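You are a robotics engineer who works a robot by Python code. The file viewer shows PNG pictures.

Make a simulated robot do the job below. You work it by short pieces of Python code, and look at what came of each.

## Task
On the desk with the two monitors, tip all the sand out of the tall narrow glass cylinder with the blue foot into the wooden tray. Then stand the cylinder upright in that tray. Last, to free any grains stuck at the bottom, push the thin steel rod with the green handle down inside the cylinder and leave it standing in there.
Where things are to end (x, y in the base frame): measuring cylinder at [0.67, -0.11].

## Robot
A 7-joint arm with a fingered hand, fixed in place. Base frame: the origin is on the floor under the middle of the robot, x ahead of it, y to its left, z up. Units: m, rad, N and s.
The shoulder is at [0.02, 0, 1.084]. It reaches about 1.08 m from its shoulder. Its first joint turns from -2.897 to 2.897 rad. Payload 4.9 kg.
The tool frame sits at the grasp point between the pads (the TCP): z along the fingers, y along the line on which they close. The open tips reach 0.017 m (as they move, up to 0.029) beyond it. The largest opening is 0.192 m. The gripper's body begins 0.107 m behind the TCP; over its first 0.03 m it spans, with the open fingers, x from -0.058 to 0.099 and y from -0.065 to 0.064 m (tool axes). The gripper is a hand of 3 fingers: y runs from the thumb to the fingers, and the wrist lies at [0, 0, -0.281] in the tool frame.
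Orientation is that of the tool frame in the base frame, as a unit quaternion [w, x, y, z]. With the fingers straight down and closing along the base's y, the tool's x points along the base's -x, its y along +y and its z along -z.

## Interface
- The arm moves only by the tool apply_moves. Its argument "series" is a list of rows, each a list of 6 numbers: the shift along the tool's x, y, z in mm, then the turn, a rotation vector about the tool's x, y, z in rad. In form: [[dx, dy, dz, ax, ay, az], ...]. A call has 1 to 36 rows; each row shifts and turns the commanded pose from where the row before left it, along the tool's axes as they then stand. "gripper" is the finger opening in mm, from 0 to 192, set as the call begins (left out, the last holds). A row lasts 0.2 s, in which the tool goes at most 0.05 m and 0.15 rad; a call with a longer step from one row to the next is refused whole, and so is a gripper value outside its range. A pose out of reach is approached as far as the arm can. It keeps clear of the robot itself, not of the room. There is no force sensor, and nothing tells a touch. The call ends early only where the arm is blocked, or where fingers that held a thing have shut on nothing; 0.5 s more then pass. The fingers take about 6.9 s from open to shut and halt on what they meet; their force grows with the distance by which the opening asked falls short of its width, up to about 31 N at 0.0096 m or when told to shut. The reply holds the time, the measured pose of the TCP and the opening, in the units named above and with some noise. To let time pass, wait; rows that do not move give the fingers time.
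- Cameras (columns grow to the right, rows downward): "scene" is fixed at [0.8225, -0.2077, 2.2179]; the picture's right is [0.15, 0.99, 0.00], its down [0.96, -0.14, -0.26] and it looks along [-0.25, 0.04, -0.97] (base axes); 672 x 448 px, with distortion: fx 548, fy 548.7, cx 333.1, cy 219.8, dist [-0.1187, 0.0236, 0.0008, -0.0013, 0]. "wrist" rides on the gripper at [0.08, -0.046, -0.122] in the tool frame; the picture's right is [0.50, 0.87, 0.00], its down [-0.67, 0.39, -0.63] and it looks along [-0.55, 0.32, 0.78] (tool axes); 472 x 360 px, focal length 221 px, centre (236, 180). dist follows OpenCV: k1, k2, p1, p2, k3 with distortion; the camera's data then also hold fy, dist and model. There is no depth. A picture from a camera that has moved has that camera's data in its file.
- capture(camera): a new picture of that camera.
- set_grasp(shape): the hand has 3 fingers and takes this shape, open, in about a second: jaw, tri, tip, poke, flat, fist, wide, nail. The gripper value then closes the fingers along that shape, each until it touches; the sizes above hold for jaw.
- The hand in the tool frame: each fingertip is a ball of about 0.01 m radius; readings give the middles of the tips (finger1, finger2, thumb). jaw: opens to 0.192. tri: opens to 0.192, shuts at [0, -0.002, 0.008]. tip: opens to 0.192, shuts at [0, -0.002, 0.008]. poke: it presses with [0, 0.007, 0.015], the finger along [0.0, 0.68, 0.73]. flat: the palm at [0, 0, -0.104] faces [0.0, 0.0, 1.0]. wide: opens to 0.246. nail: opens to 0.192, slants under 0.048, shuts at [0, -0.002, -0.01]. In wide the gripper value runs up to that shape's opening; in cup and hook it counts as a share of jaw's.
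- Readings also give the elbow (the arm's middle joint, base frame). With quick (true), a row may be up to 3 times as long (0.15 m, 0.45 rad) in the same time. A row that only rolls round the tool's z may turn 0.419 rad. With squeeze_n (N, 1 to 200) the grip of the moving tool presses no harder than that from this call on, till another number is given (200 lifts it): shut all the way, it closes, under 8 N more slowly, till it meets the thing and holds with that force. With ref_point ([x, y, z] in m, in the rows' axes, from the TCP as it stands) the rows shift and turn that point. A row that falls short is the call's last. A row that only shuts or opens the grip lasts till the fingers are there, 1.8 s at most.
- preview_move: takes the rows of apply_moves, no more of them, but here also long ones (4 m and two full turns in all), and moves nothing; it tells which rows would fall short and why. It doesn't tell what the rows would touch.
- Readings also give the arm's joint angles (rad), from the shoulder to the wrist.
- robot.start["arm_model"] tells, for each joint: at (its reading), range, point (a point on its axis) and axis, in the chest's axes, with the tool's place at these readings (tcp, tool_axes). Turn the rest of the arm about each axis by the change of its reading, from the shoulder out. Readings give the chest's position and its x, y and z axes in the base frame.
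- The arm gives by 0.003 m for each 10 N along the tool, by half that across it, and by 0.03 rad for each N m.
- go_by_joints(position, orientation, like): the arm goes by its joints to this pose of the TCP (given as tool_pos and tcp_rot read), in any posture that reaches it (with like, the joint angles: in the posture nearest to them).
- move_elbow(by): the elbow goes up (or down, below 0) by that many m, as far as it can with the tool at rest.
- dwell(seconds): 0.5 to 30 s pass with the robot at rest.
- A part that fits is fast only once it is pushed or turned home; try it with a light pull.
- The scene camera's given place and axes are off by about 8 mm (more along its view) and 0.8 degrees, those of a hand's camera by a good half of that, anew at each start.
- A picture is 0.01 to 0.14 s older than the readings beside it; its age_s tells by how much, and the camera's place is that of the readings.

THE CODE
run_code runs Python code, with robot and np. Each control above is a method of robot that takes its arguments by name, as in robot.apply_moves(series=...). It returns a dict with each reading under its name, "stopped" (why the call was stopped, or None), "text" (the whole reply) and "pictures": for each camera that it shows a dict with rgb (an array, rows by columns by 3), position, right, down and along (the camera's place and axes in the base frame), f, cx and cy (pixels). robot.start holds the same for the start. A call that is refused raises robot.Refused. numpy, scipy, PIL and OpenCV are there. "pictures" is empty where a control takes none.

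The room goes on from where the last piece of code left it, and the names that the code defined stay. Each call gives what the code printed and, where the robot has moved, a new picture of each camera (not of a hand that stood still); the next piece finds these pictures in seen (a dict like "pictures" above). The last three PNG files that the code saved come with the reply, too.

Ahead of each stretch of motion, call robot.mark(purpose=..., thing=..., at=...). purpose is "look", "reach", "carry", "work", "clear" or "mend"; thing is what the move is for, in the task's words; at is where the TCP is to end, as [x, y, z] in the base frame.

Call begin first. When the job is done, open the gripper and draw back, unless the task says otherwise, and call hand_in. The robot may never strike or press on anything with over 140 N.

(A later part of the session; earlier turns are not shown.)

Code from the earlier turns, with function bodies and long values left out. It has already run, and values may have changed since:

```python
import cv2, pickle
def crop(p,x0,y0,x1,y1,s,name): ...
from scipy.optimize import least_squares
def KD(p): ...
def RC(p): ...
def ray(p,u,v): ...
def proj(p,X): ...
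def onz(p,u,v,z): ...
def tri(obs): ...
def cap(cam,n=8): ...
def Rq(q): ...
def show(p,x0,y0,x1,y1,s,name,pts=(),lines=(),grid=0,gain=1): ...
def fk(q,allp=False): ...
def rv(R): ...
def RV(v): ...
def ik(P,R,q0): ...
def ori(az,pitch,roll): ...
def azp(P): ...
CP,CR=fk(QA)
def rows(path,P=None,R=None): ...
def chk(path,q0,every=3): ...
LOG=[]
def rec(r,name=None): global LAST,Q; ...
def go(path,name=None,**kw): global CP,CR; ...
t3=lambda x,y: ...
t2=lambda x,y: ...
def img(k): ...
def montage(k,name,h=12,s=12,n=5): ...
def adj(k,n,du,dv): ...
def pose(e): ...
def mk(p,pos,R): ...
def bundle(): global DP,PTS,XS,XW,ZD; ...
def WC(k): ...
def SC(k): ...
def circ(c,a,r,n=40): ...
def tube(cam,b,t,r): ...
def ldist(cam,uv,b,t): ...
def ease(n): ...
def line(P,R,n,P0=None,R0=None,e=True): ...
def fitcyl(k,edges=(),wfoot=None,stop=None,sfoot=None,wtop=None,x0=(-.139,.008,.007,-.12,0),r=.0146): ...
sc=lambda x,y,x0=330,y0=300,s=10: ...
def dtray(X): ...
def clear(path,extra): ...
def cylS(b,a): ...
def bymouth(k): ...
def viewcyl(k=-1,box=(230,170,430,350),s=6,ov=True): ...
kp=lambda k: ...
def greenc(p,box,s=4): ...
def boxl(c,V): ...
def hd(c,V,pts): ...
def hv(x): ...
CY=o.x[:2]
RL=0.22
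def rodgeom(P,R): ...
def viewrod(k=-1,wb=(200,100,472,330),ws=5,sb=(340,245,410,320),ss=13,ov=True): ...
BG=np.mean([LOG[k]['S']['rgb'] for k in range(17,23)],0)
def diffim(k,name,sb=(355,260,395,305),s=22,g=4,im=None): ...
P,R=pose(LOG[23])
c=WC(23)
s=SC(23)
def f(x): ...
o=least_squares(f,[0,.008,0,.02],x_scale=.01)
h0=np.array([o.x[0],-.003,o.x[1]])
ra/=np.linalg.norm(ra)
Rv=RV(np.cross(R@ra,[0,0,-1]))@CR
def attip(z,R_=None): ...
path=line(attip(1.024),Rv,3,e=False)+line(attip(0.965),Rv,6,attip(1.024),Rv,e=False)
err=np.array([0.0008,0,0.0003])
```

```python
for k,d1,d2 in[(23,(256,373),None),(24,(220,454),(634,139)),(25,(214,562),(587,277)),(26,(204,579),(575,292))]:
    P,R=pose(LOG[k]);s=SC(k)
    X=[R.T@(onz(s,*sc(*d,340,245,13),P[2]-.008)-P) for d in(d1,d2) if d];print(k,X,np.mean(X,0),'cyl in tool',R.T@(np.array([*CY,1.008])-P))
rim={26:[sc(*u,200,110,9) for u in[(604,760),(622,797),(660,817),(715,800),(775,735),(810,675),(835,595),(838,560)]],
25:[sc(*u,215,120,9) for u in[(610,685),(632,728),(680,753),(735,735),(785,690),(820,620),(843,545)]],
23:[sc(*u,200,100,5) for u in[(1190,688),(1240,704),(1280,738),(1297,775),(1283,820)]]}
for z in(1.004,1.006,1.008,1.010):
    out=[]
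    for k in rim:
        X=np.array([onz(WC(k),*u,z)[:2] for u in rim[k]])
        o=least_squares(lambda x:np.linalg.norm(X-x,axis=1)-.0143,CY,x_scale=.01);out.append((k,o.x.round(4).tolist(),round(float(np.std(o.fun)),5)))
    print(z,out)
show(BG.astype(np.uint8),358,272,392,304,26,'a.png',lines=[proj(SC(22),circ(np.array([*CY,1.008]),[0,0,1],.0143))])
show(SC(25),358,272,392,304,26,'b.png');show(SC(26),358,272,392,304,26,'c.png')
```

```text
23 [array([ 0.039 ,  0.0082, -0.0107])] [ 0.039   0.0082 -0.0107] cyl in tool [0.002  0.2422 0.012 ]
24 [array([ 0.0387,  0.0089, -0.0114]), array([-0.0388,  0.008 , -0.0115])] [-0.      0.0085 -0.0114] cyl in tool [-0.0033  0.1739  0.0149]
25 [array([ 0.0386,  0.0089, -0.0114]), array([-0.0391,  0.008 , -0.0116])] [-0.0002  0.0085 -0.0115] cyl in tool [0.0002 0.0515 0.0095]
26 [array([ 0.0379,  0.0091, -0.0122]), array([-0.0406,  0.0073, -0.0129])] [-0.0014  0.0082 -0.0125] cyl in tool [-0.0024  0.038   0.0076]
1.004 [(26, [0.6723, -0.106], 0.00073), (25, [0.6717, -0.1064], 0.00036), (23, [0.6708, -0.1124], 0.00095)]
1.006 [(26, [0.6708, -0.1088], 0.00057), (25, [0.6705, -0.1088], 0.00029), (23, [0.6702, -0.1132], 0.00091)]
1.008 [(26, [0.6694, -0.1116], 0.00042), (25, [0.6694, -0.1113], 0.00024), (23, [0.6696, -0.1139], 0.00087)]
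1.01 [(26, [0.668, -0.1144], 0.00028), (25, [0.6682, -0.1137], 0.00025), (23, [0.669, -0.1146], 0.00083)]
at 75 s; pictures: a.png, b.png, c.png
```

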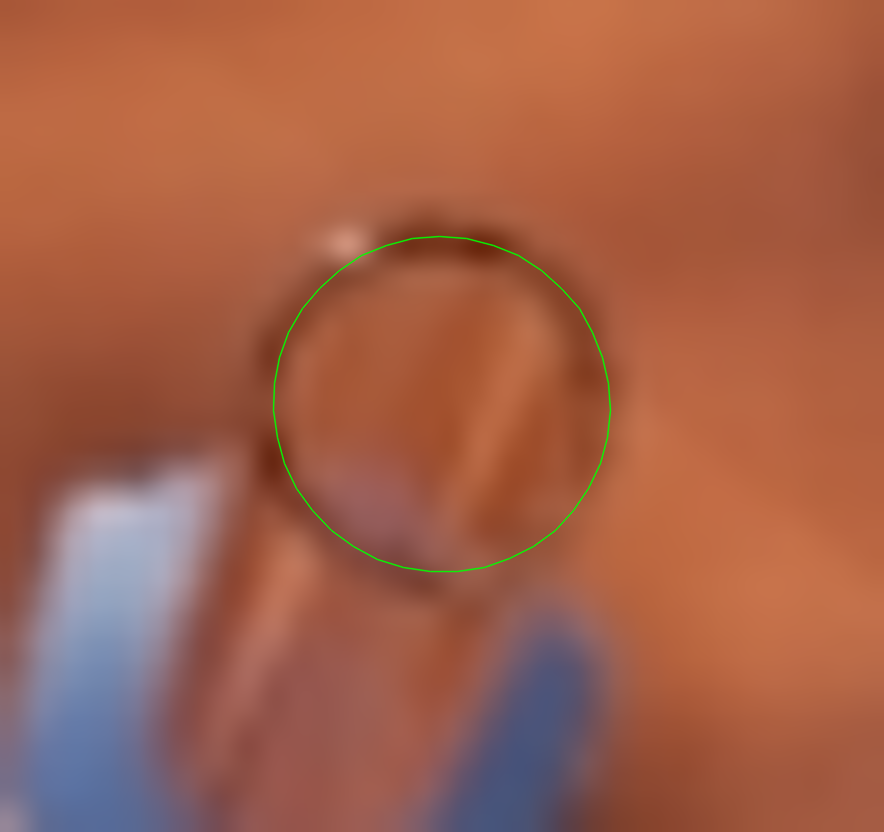

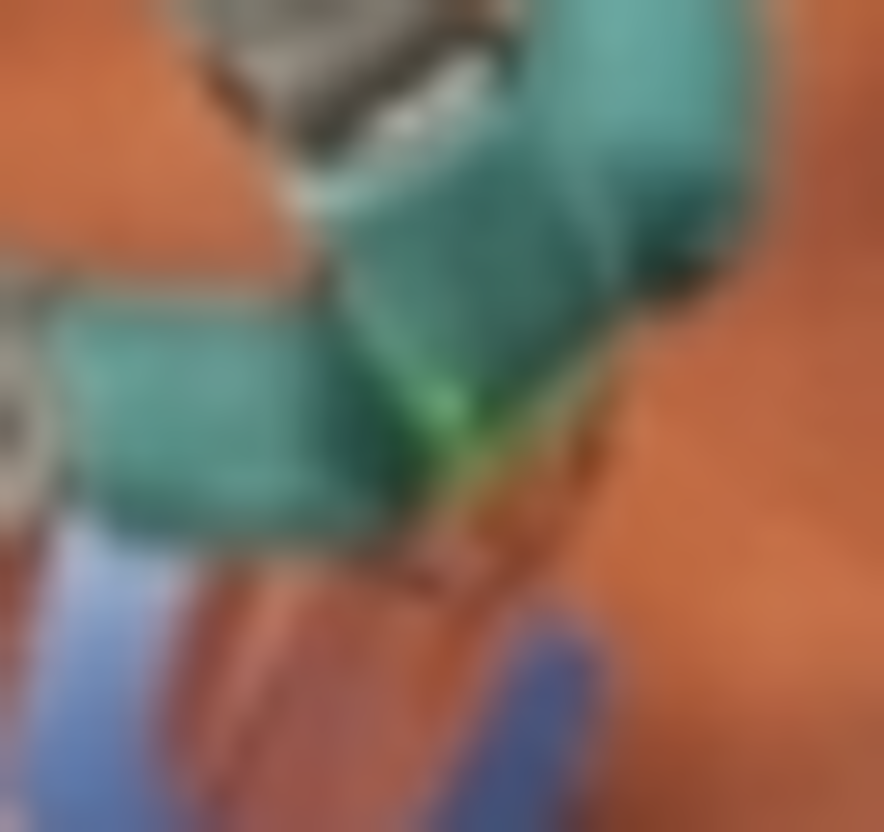

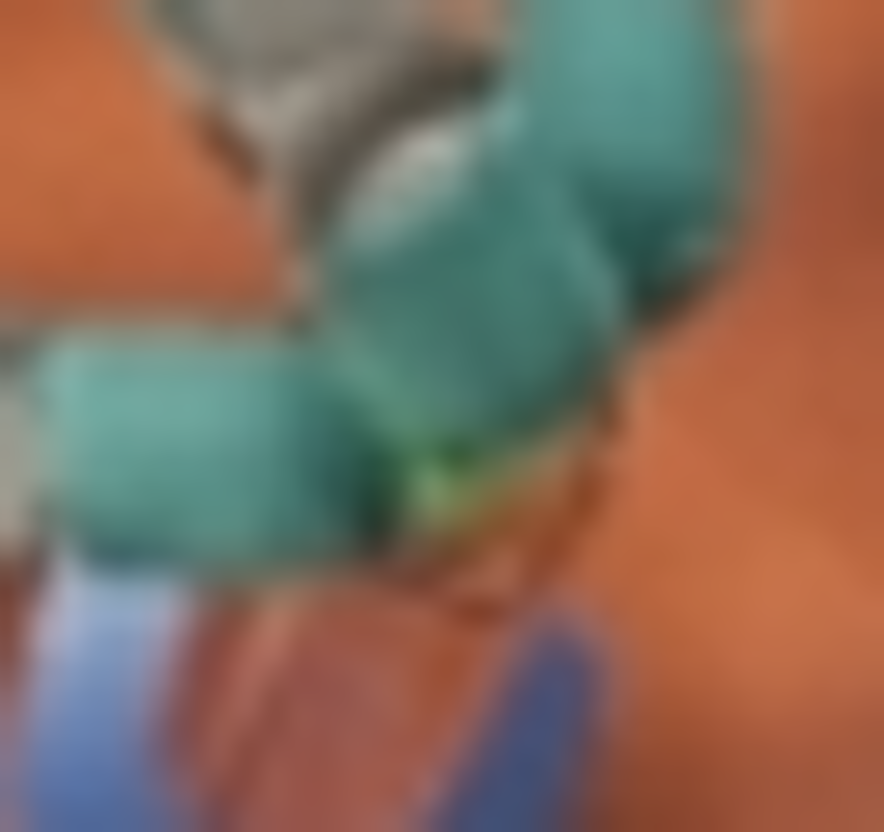

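```python
CY=np.array([0.670,-0.1118])
robot.mark(purpose='mend',thing='steel rod with the green handle',at=(CP+[0,-0.002,0.022]).tolist())
p1=CP+[0,0,0.019];p2=CP+[-0.0003,-0.002,0.0225]
e=go(line(p1,CR,3,e=False)+line(p2,CR,2,p1,CR,e=False),'relieve');viewrod(wb=(215,120,355,240),ws=9,sb=(358,272,392,314),ss=24)
show(WC(-1),215,120,355,240,9,'c.png')
```

```text
27 relieve stopped: None t 76.5 P [ 0.6621 -0.1144  1.0546] err [-0.0001  0.002  -0.0004] [0.0034 0.0044 0.0003] fk err [0.0003 0.0011 0.    ] [0.0013 0.0029 0.0003] 
 q [0.606 0.257 0.374 1.724 1.892 1.211 0.724] grip 0.0167 [[0.0155, 0.0052, 0.0056], [-0.0148, 0.004, 0.0058], [0.0005, -0.0134, 0.0067]]
at 76 s; pictures: scene, wrist, a.png, b.png, c.png
```

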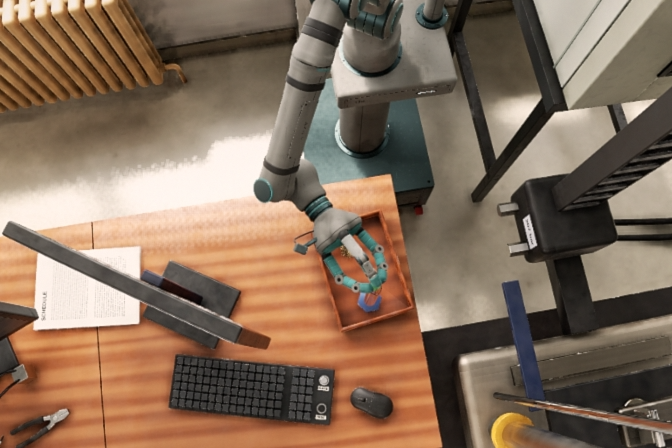

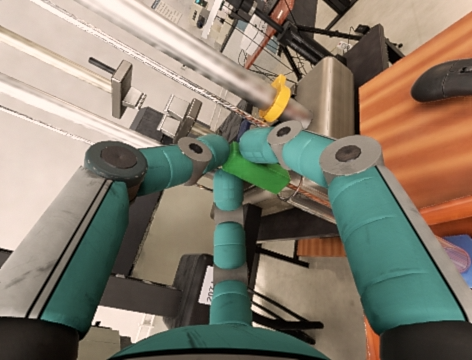

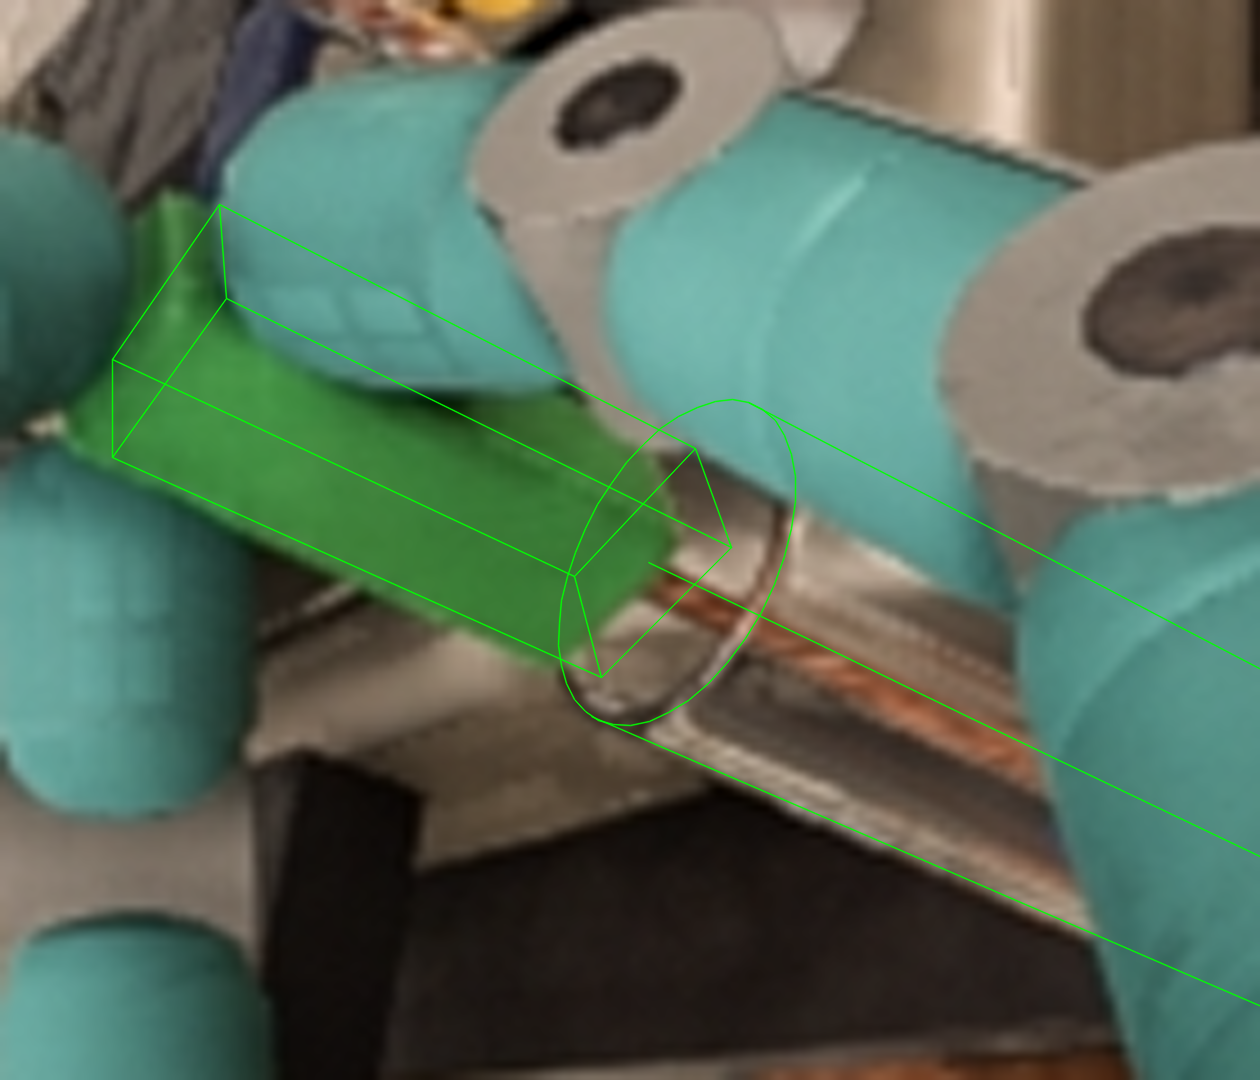

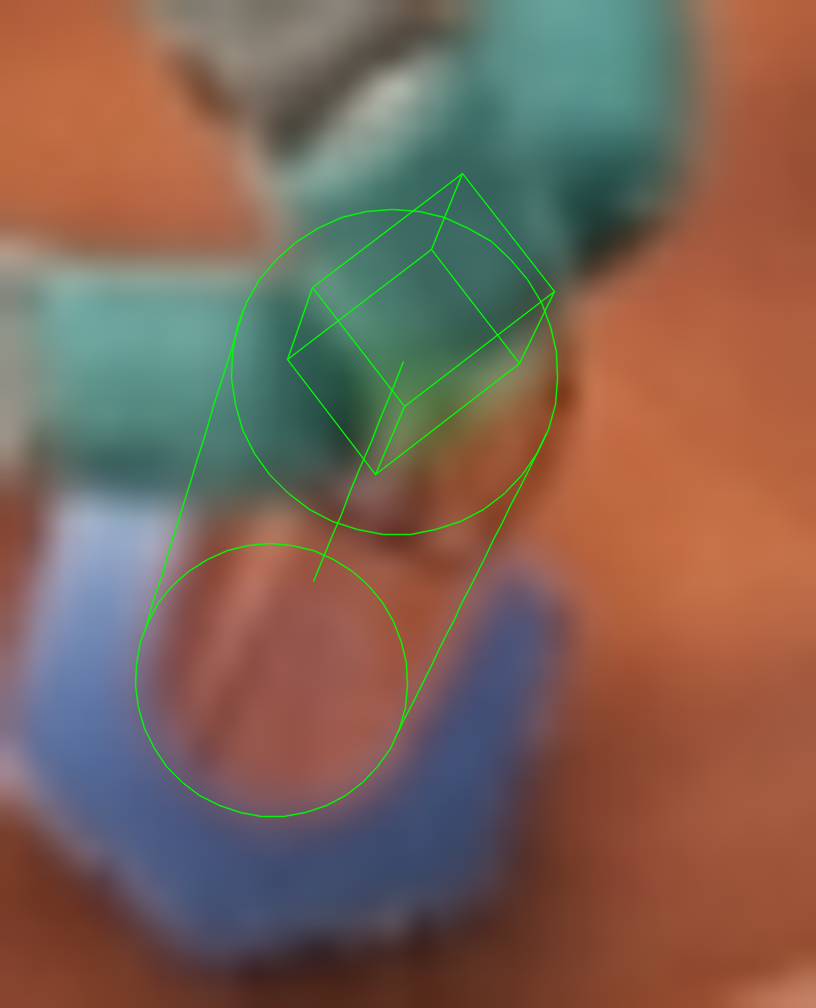

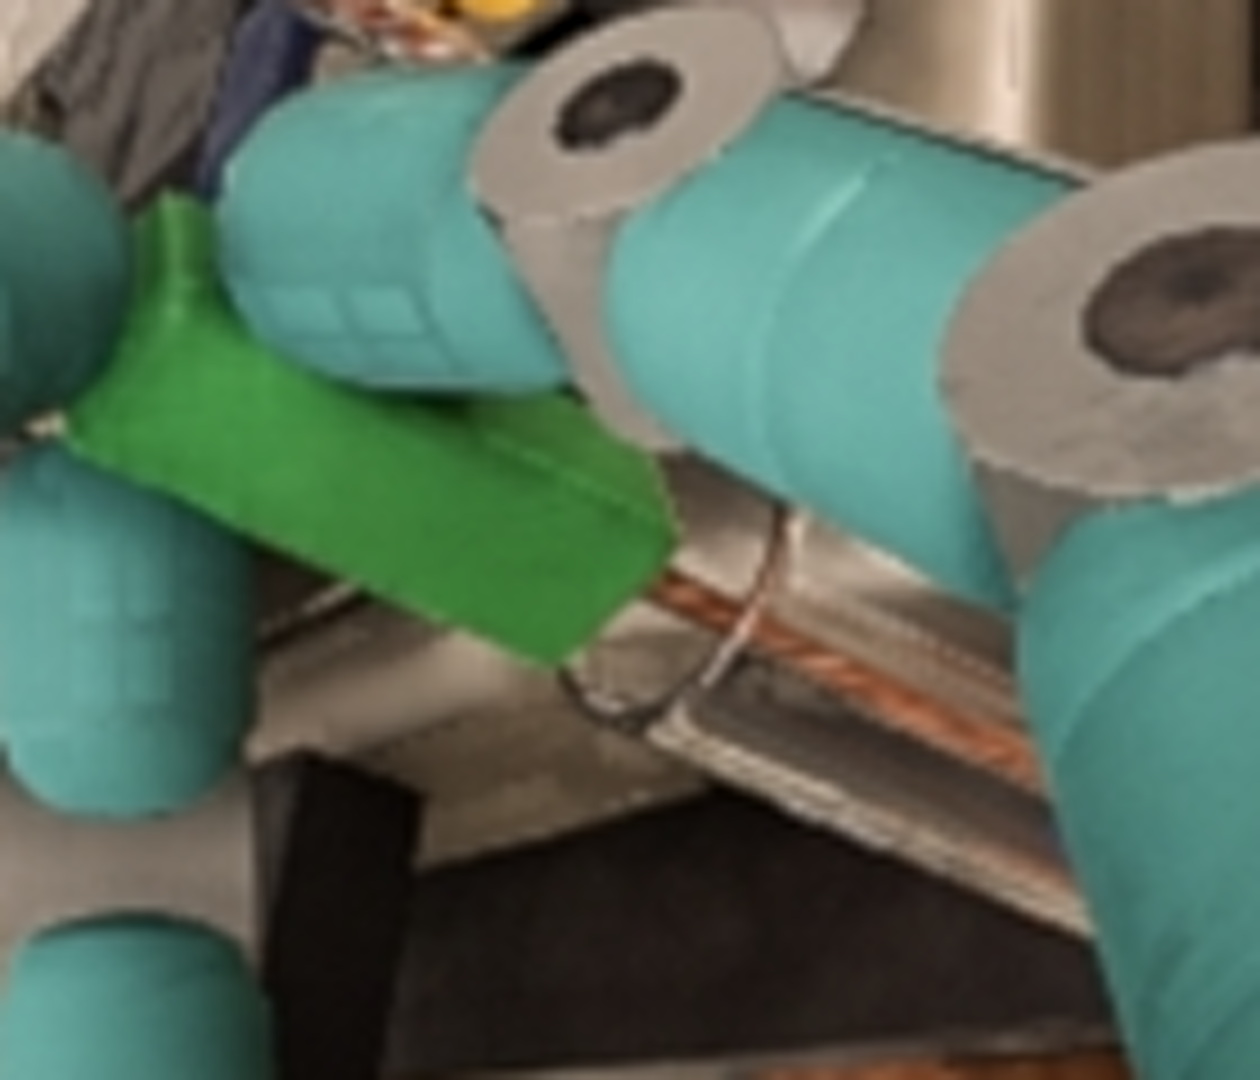

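```python
robot.mark(purpose='work',thing='steel rod with the green handle',at=[0.664,-0.117,1.032])
hl=np.array([-0.0006,0.042,0.008])
Rn=CR@RV([0.02,0,0])
pn=CP+CR@hl-Rn@hl+[0.0020,-0.0013,0]
print(pn-CP)
e=go(line(pn+[0,0,-.001],Rn,2,e=False)+line(pn+[0,0,-.007],Rn,3,pn+[0,0,-.001],Rn,e=False),'try2');viewrod(wb=(215,120,355,240),ws=9,sb=(358,272,392,314),ss=24)
show(WC(-1),215,120,355,240,9,'c.png')
```

```text
[ 0.0013 -0.0017 -0.0001]
28 try2 stopped: None t 77.8 P [ 0.6636 -0.1163  1.05  ] err [0.0002 0.0018 0.0021] [-0.0036  0.0041  0.0003] fk err [0.0003 0.0018 0.0022] [-0.0001  0.0031  0.0008] 
 q [0.609 0.278 0.384 1.712 1.909 1.234 0.7  ] grip 0.017 [[0.0155, 0.0052, 0.0056], [-0.0156, 0.0021, 0.0052], [-0.0002, -0.0152, 0.0071]]
at 78 s; pictures: scene, wrist, a.png, b.png, c.png
```

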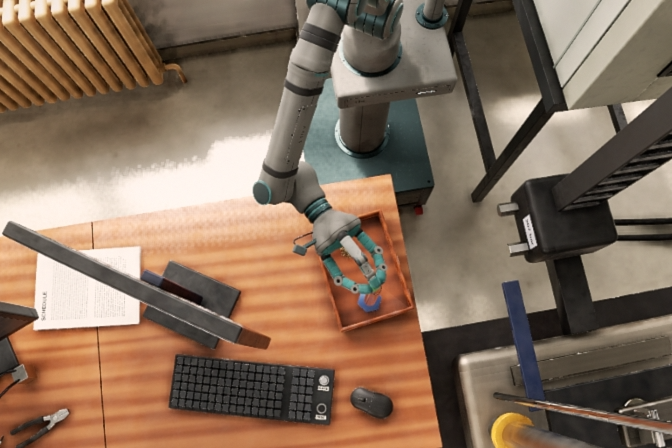

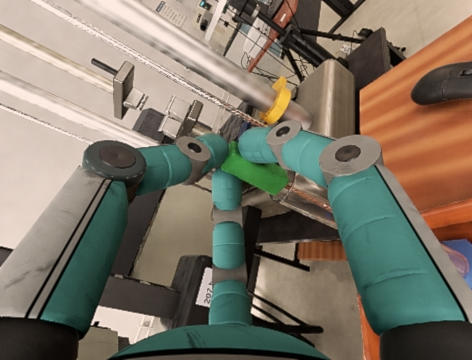

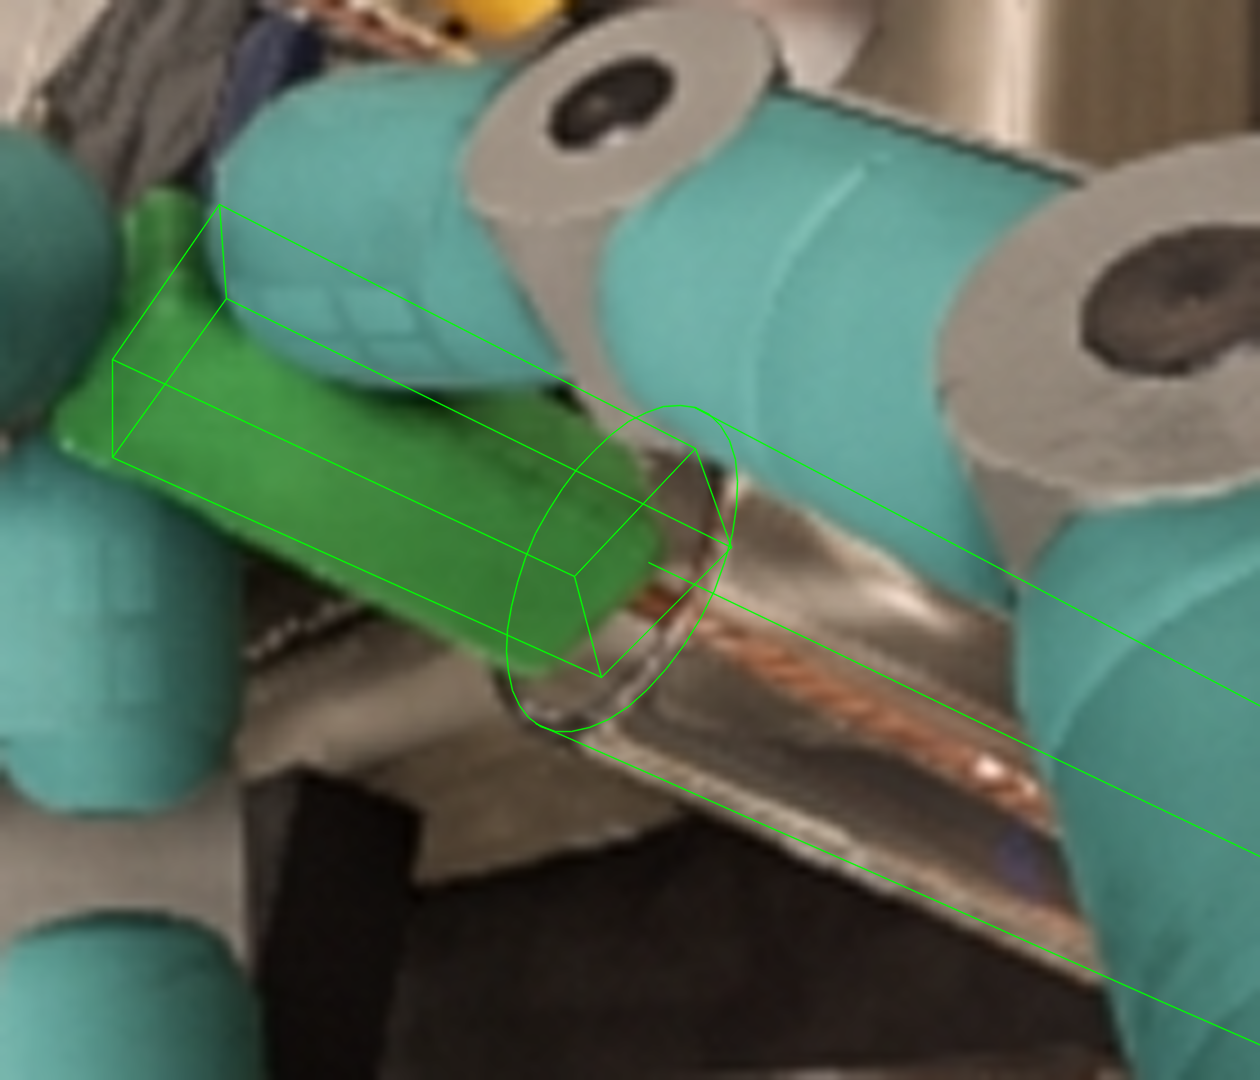

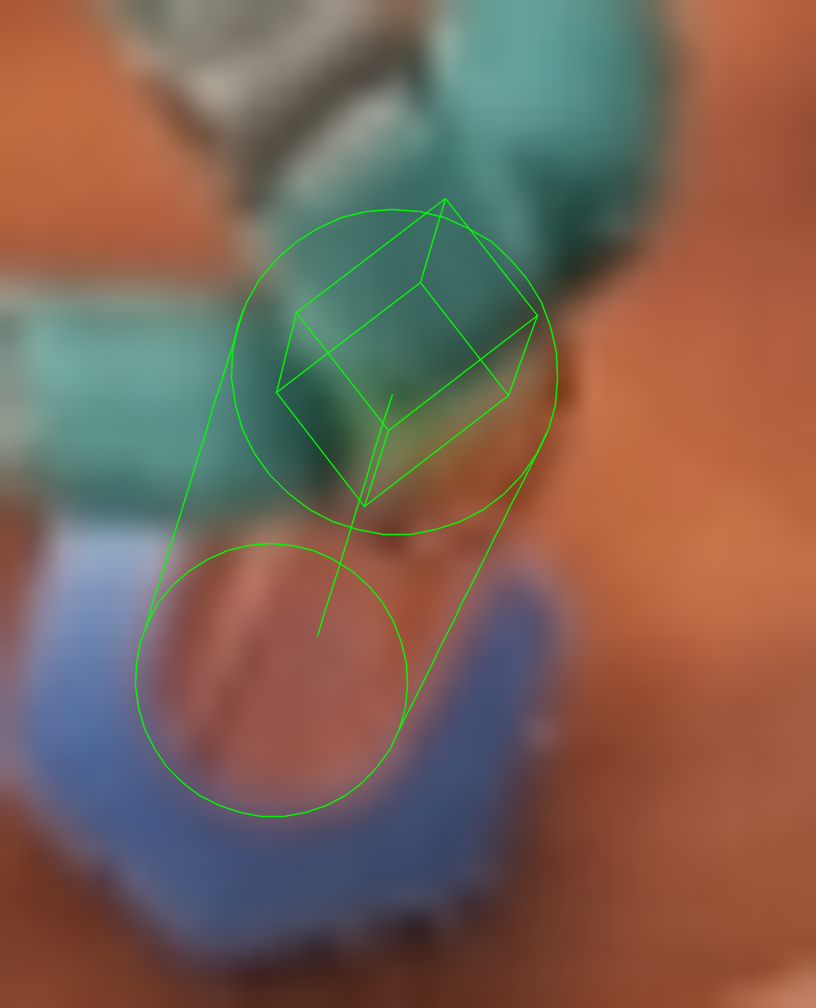

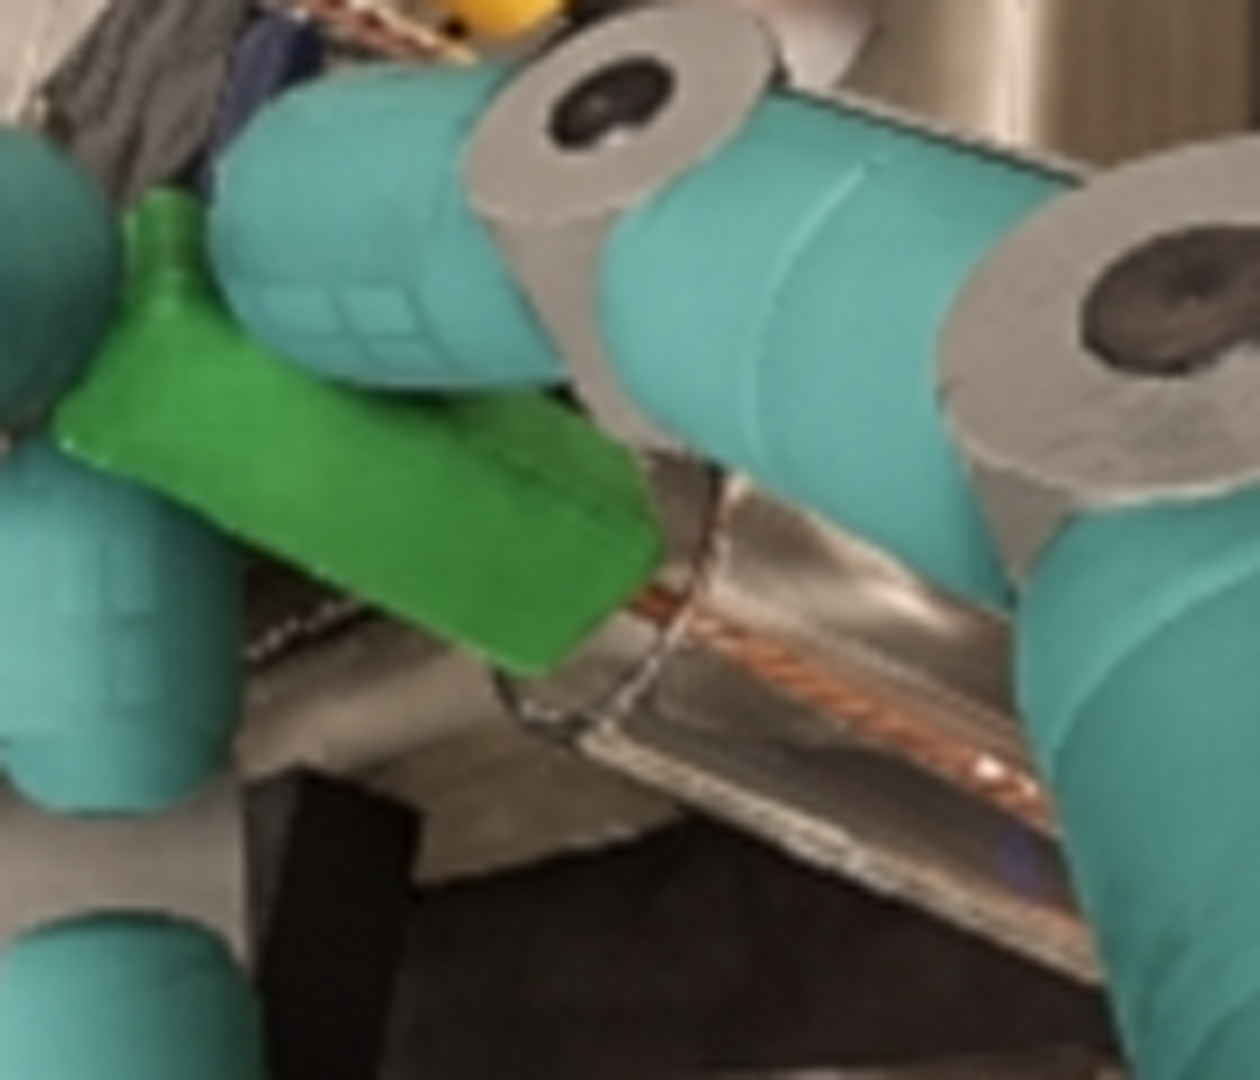

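```python
robot.mark(purpose='mend',thing='steel rod with the green handle',at=[0.664,-0.118,1.045])
p1=CP+[0,0,0.004];p2=p1+CR@[0.0009,0,0.0004]+[0,0,0.0005]
e=go([(p1,CR),(p2,CR)],'lift3')
show(WC(-1),255,150,335,230,14,'a.png');show(WC(28),255,150,335,230,14,'b.png')
show(SC(-1),358,272,392,304,26,'c.png')
```

```text
29 lift3 stopped: None t 78.6 P [ 0.6655 -0.1176  1.0527] err [0.0013 0.0011 0.0003] [-0.0033  0.0072  0.0009] fk err [0.0004 0.0015 0.0012] [-0.0014  0.0042  0.0016] 
 q [0.609 0.274 0.38  1.71  1.904 1.23  0.71 ] grip 0.0173 [[0.0155, 0.0052, 0.0056], [-0.0155, 0.0029, 0.0045], [-0.0002, -0.0152, 0.0071]]
at 79 s; pictures: scene, wrist, a.png, b.png, c.png
```

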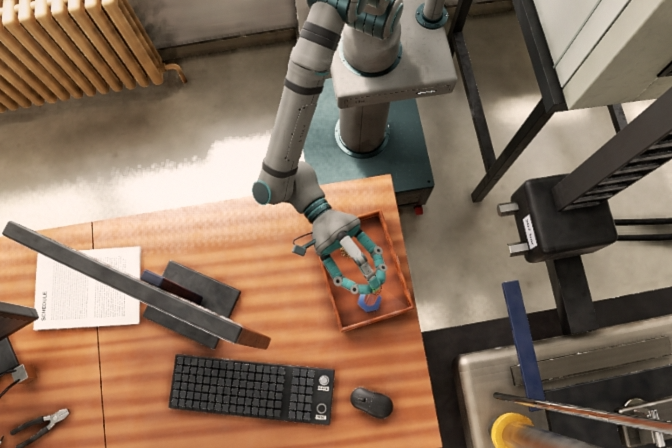

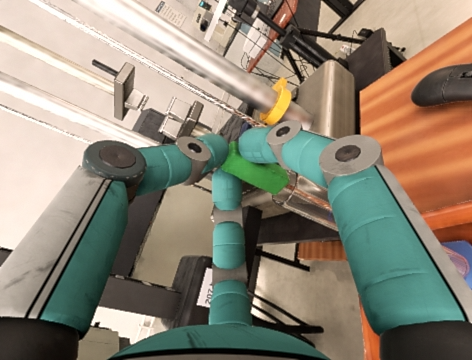

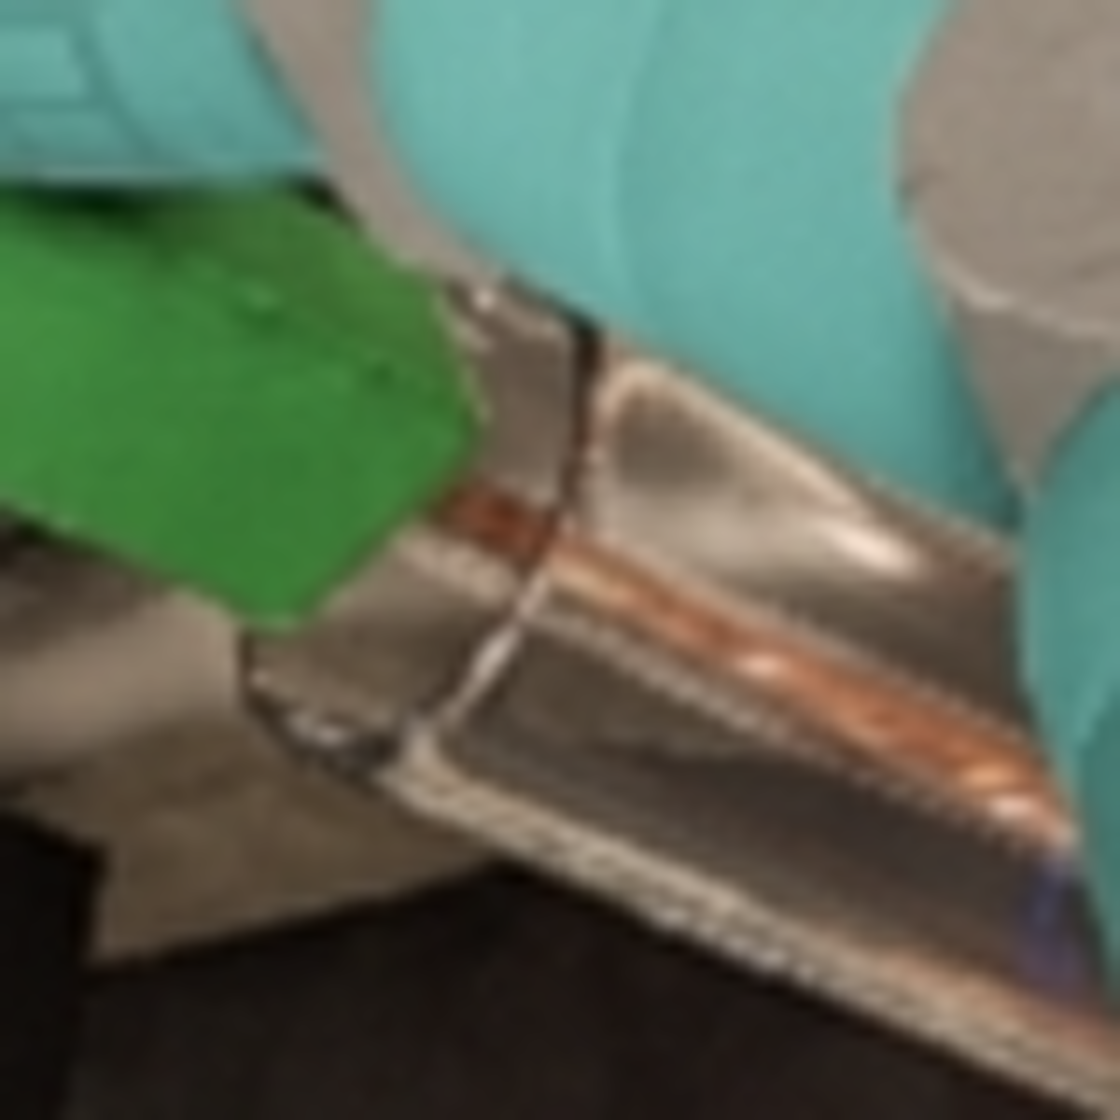

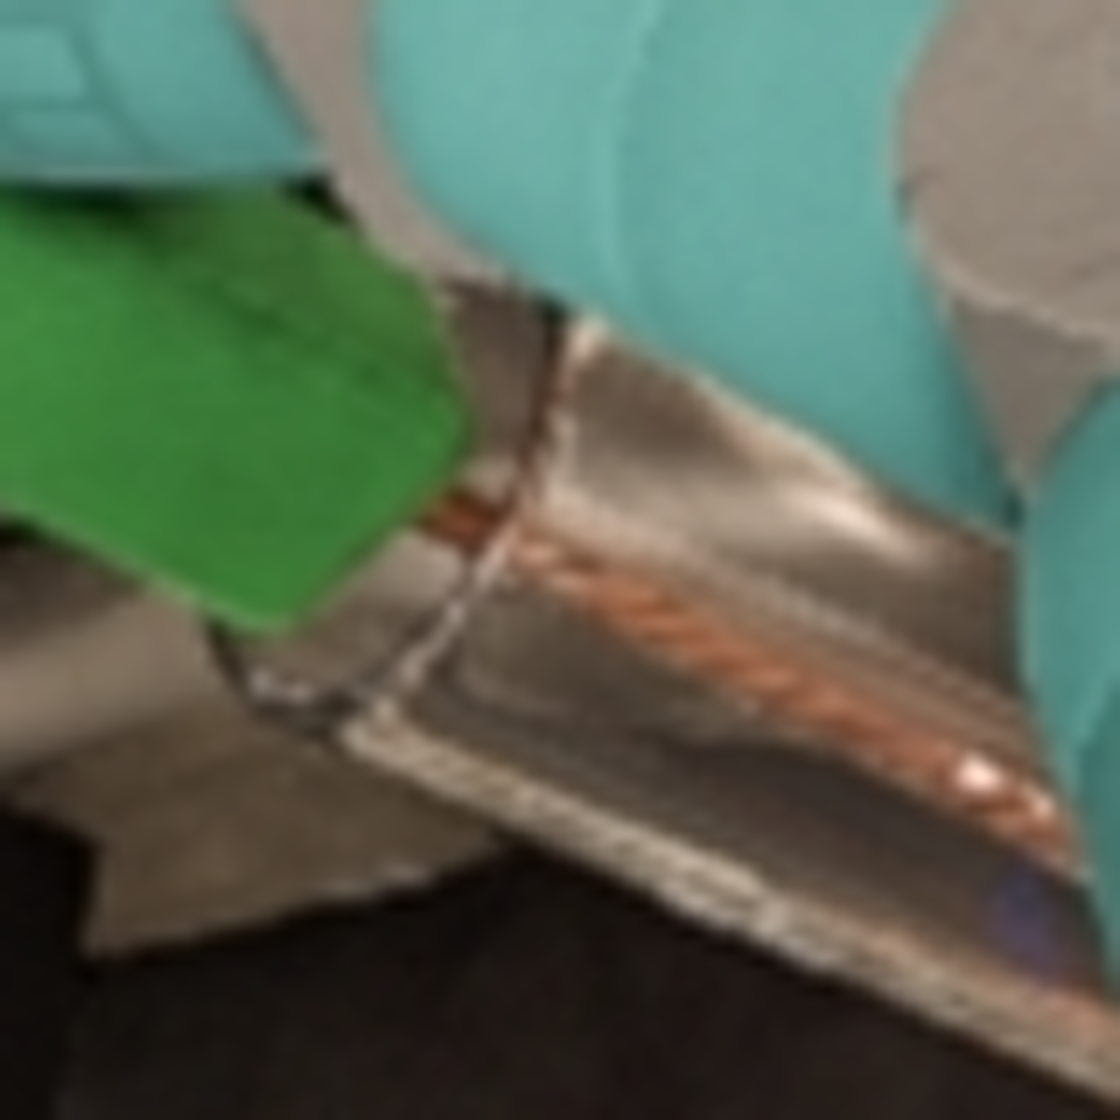

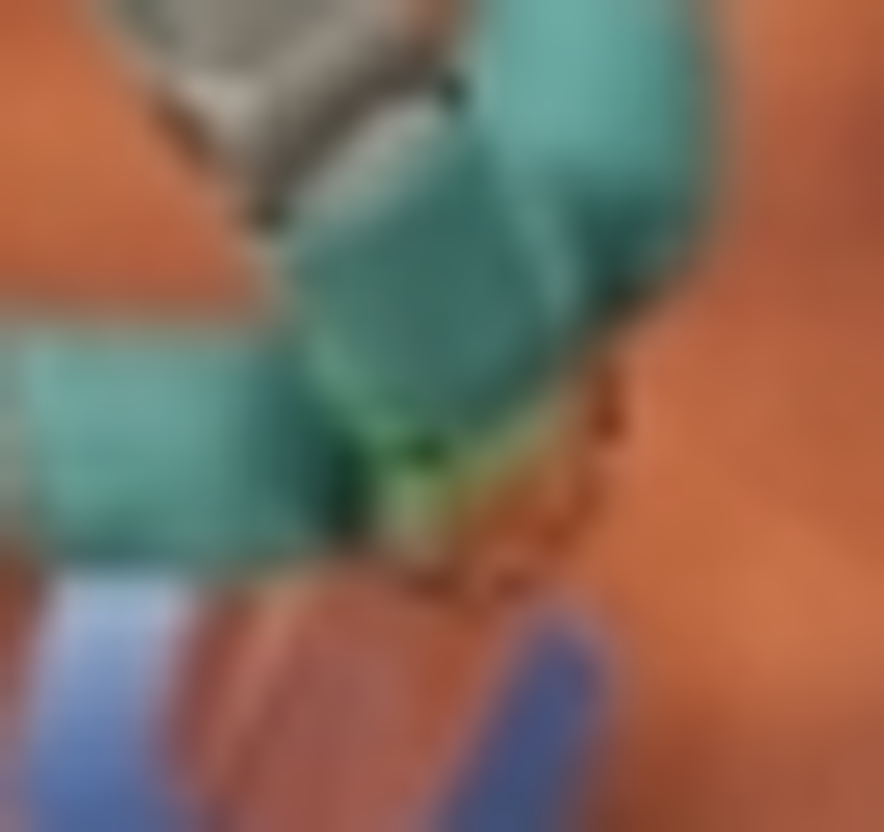

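```python
robot.mark(purpose='work',thing='steel rod with the green handle',at=[0.664,-0.118,1.046])
e=go(line(CP+CR@[-0.0003,0,-0.0002]+[0,0,-0.0065],CR,4,e=False),'try3')
show(WC(-1),255,150,335,230,14,'a.png');show(WC(-1),215,120,355,240,9,'b.png')
show(SC(-1),358,272,392,304,26,'c.png')
```

```text
30 try3 stopped: None t 79.6 P [ 0.6641 -0.1174  1.0496] err [0.0002 0.0011 0.0037] [-0.0016 -0.0037  0.0003] fk err [0.0007 0.0009 0.0048] [-0.0026 -0.0056  0.0021] 
 q [0.611 0.283 0.386 1.705 1.911 1.241 0.693] grip 0.0159 [[0.0166, 0.0035, 0.0061], [-0.0149, 0.0023, 0.0053], [-0.0001, -0.0166, 0.0085]]
at 80 s; pictures: scene, wrist, a.png, b.png, c.png
```

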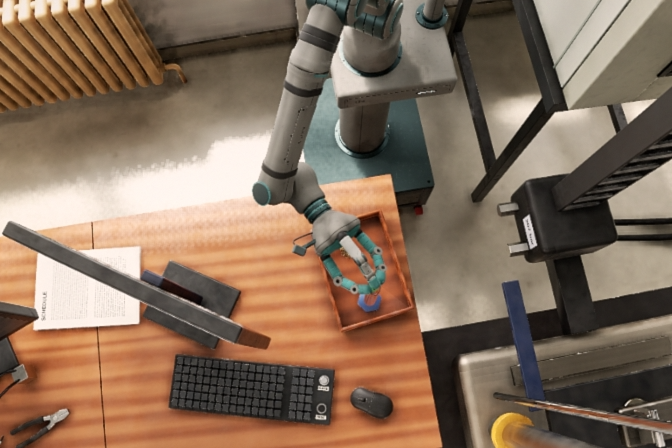

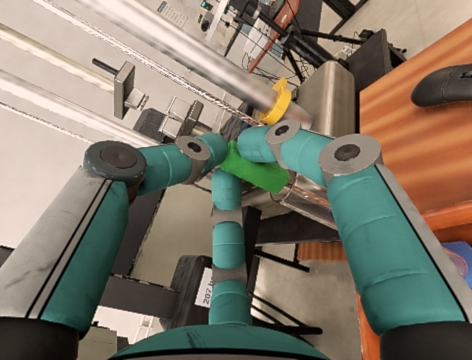

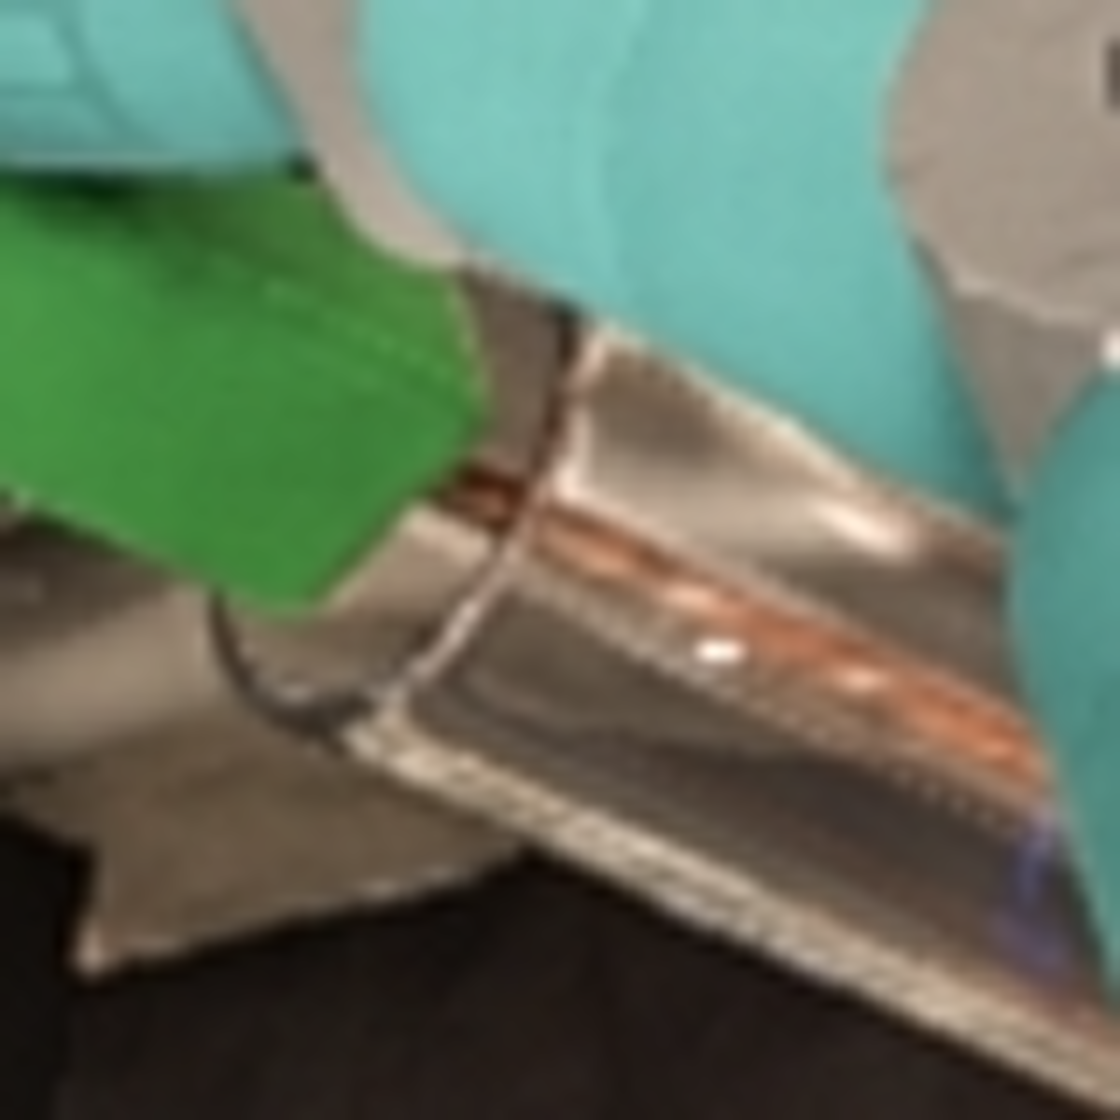

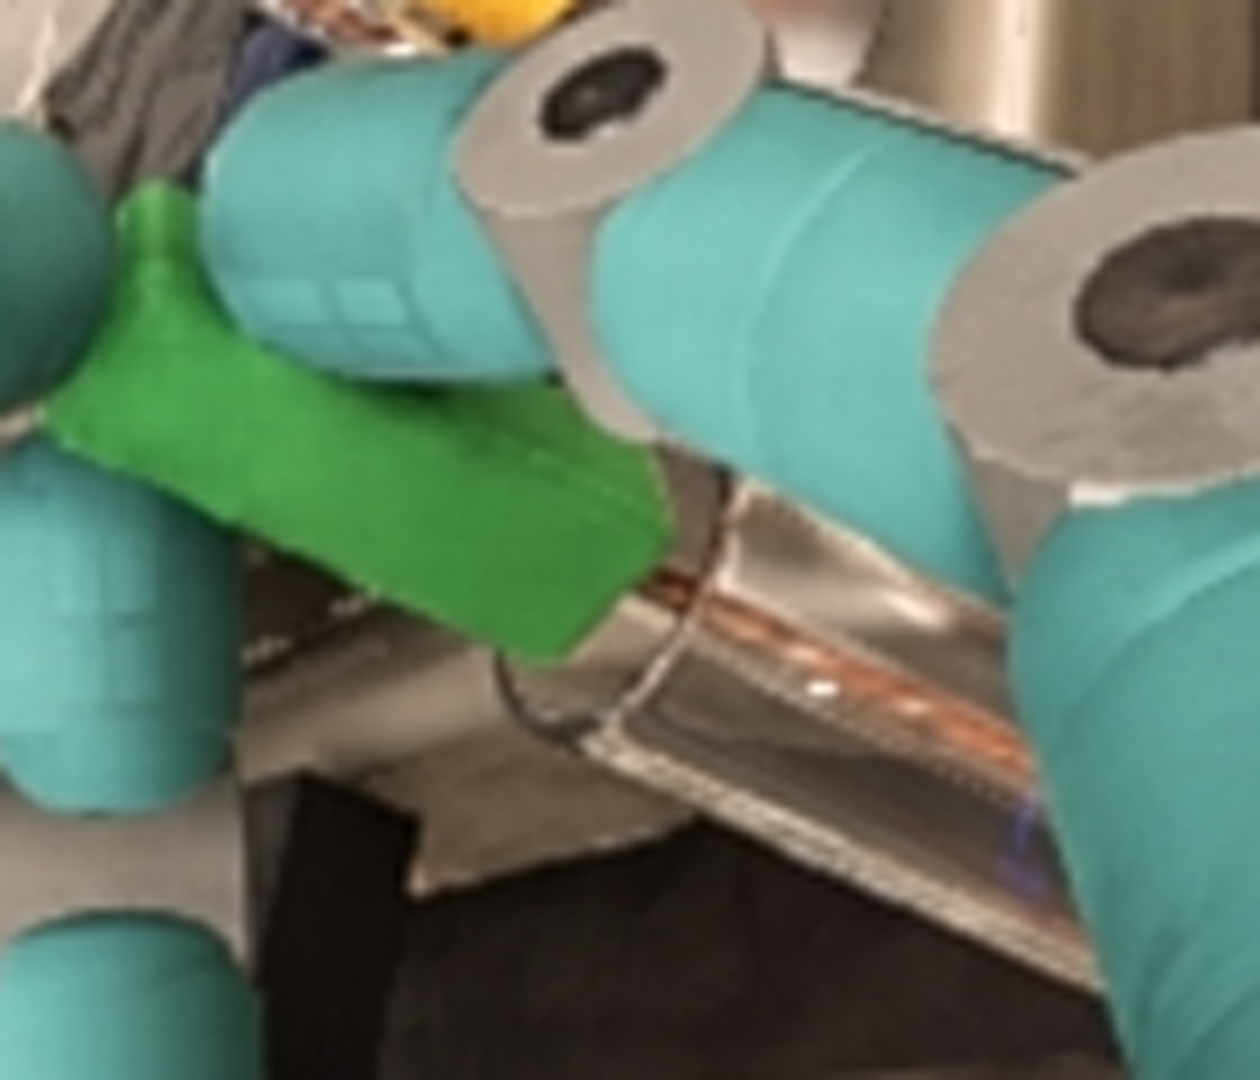

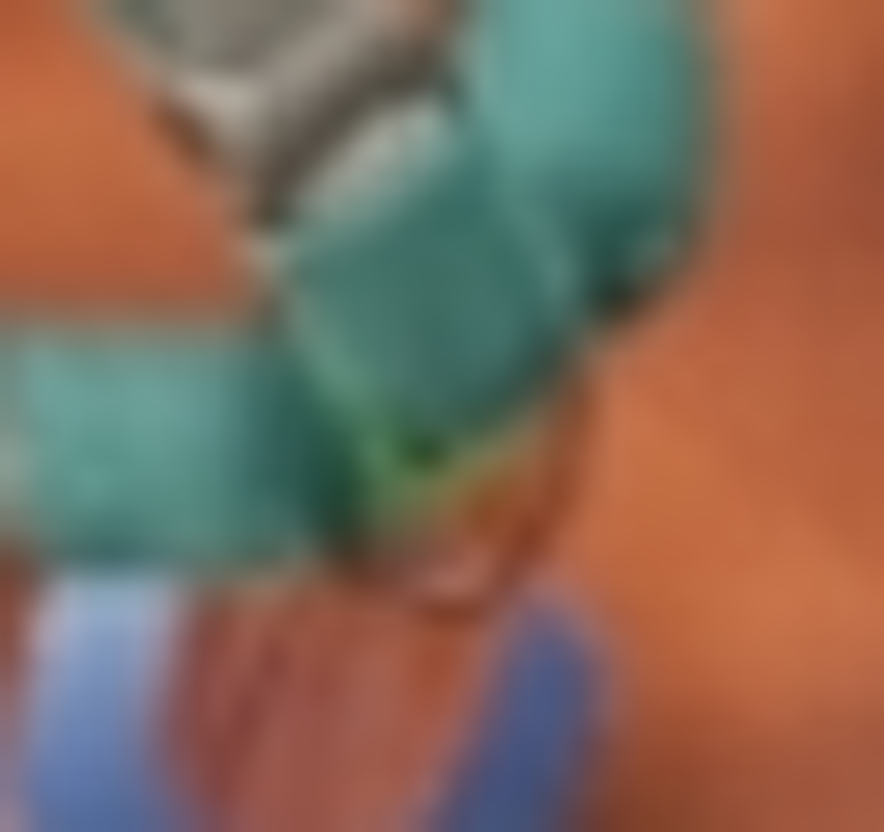

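```python
robot.mark(purpose='mend',thing='steel rod with the green handle',at=[0.665,-0.116,1.046])
p1=CP+[0,0,0.005];p2=p1+CR@[-0.0012,0,0.0013]+[0,0,0.001]
e=go([(p1,CR),(p2,CR)],'lift4')
show(WC(-1),255,150,335,230,14,'a.png')
show(SC(-1),358,272,392,304,26,'c.png')
def shift(k0,k1,box):
    x0,y0,x1,y1=box
    def g(k):
        im=LOG[k]['W']['rgb'].astype(np.float32);return cv2.GaussianBlur((im[...,1]-np.maximum(im[...,0],im[...,2]))/(im.sum(2)+20),(0,0),.7)
    A,B=g(k0),g(k1);Wp=np.array([[1,0,x0],[0,1,y0]],np.float32)
    cc,Wp=cv2.findTransformECC(A[y0:y1,x0:x1].copy(),B,Wp,cv2.MOTION_TRANSLATION,(3,100,1e-5),None,1)
    d=Wp[:,2]-[x0,y0];return np.array([d@[.9,.43],d@[-.43,.9]])
for k in(27,28,30,31):
    u=shift(29,k,(217,138,240,172));l=shift(29,k,(268,172,294,199));print(k,'upper',u.round(2),'lower',l.round(2),'diff',(l-u).round(2))
for k in range(25,32):
    P,R=pose(LOG[k]);print(k,(CR.T@(P+R@hl-np.array([*CY,1.008]))*1000).round(1),(CR.T@(LOG[k]['CP']+LOG[k]['CR']@hl-np.array([*CY,1.008]))*1000).round(1))
```

```text
31 lift4 stopped: None t 80.2 P [ 0.6648 -0.1161  1.0523] err [0.0003 0.0007 0.0005] [-0.0011  0.0026  0.0003] fk err [-0.0002  0.0002  0.0002] [-0.0007  0.0007  0.0008] 
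 q [0.609 0.276 0.384 1.71  1.909 1.234 0.702] grip 0.0158 [[0.0165, 0.0053, 0.0056], [-0.0149, 0.0023, 0.0053], [0.0006, -0.0146, 0.0074]]
27 upper [1.   0.07] lower [ 0.64 -1.01] diff [-0.36 -1.08]
28 upper [-0.38 -0.04] lower [-0.4  0.6] diff [-0.02  0.64]
30 upper [-1.5  -0.45] lower [-0.08 -1.17] diff [ 1.42 -0.73]
31 upper [-0.22 -0.1 ] lower [0.39 0.65] diff [0.61 0.75]
25 [-1.7 -9.6 -0.5] [-1.  -9.7 -1.6]
26 [0.9 4.  1.2] [-1.5 17.8 -1.1]
27 [-0.9 -4.5 -2. ] [ 0.5 -4.7 -2.7]
28 [ 1.   0.2 -0.6] [ 2.5  2.3 -1.4]
29 [ 2.7 -2.9 -0. ] [ 3.5 -2.2 -1.1]
30 [ 2.6  0.  -0.3] [ 3.1  4.3 -1.2]
31 [ 1.6 -2.   0.2] [ 1.9 -1.7 -0. ]
at 80 s; pictures: scene, wrist, a.png, c.png
```

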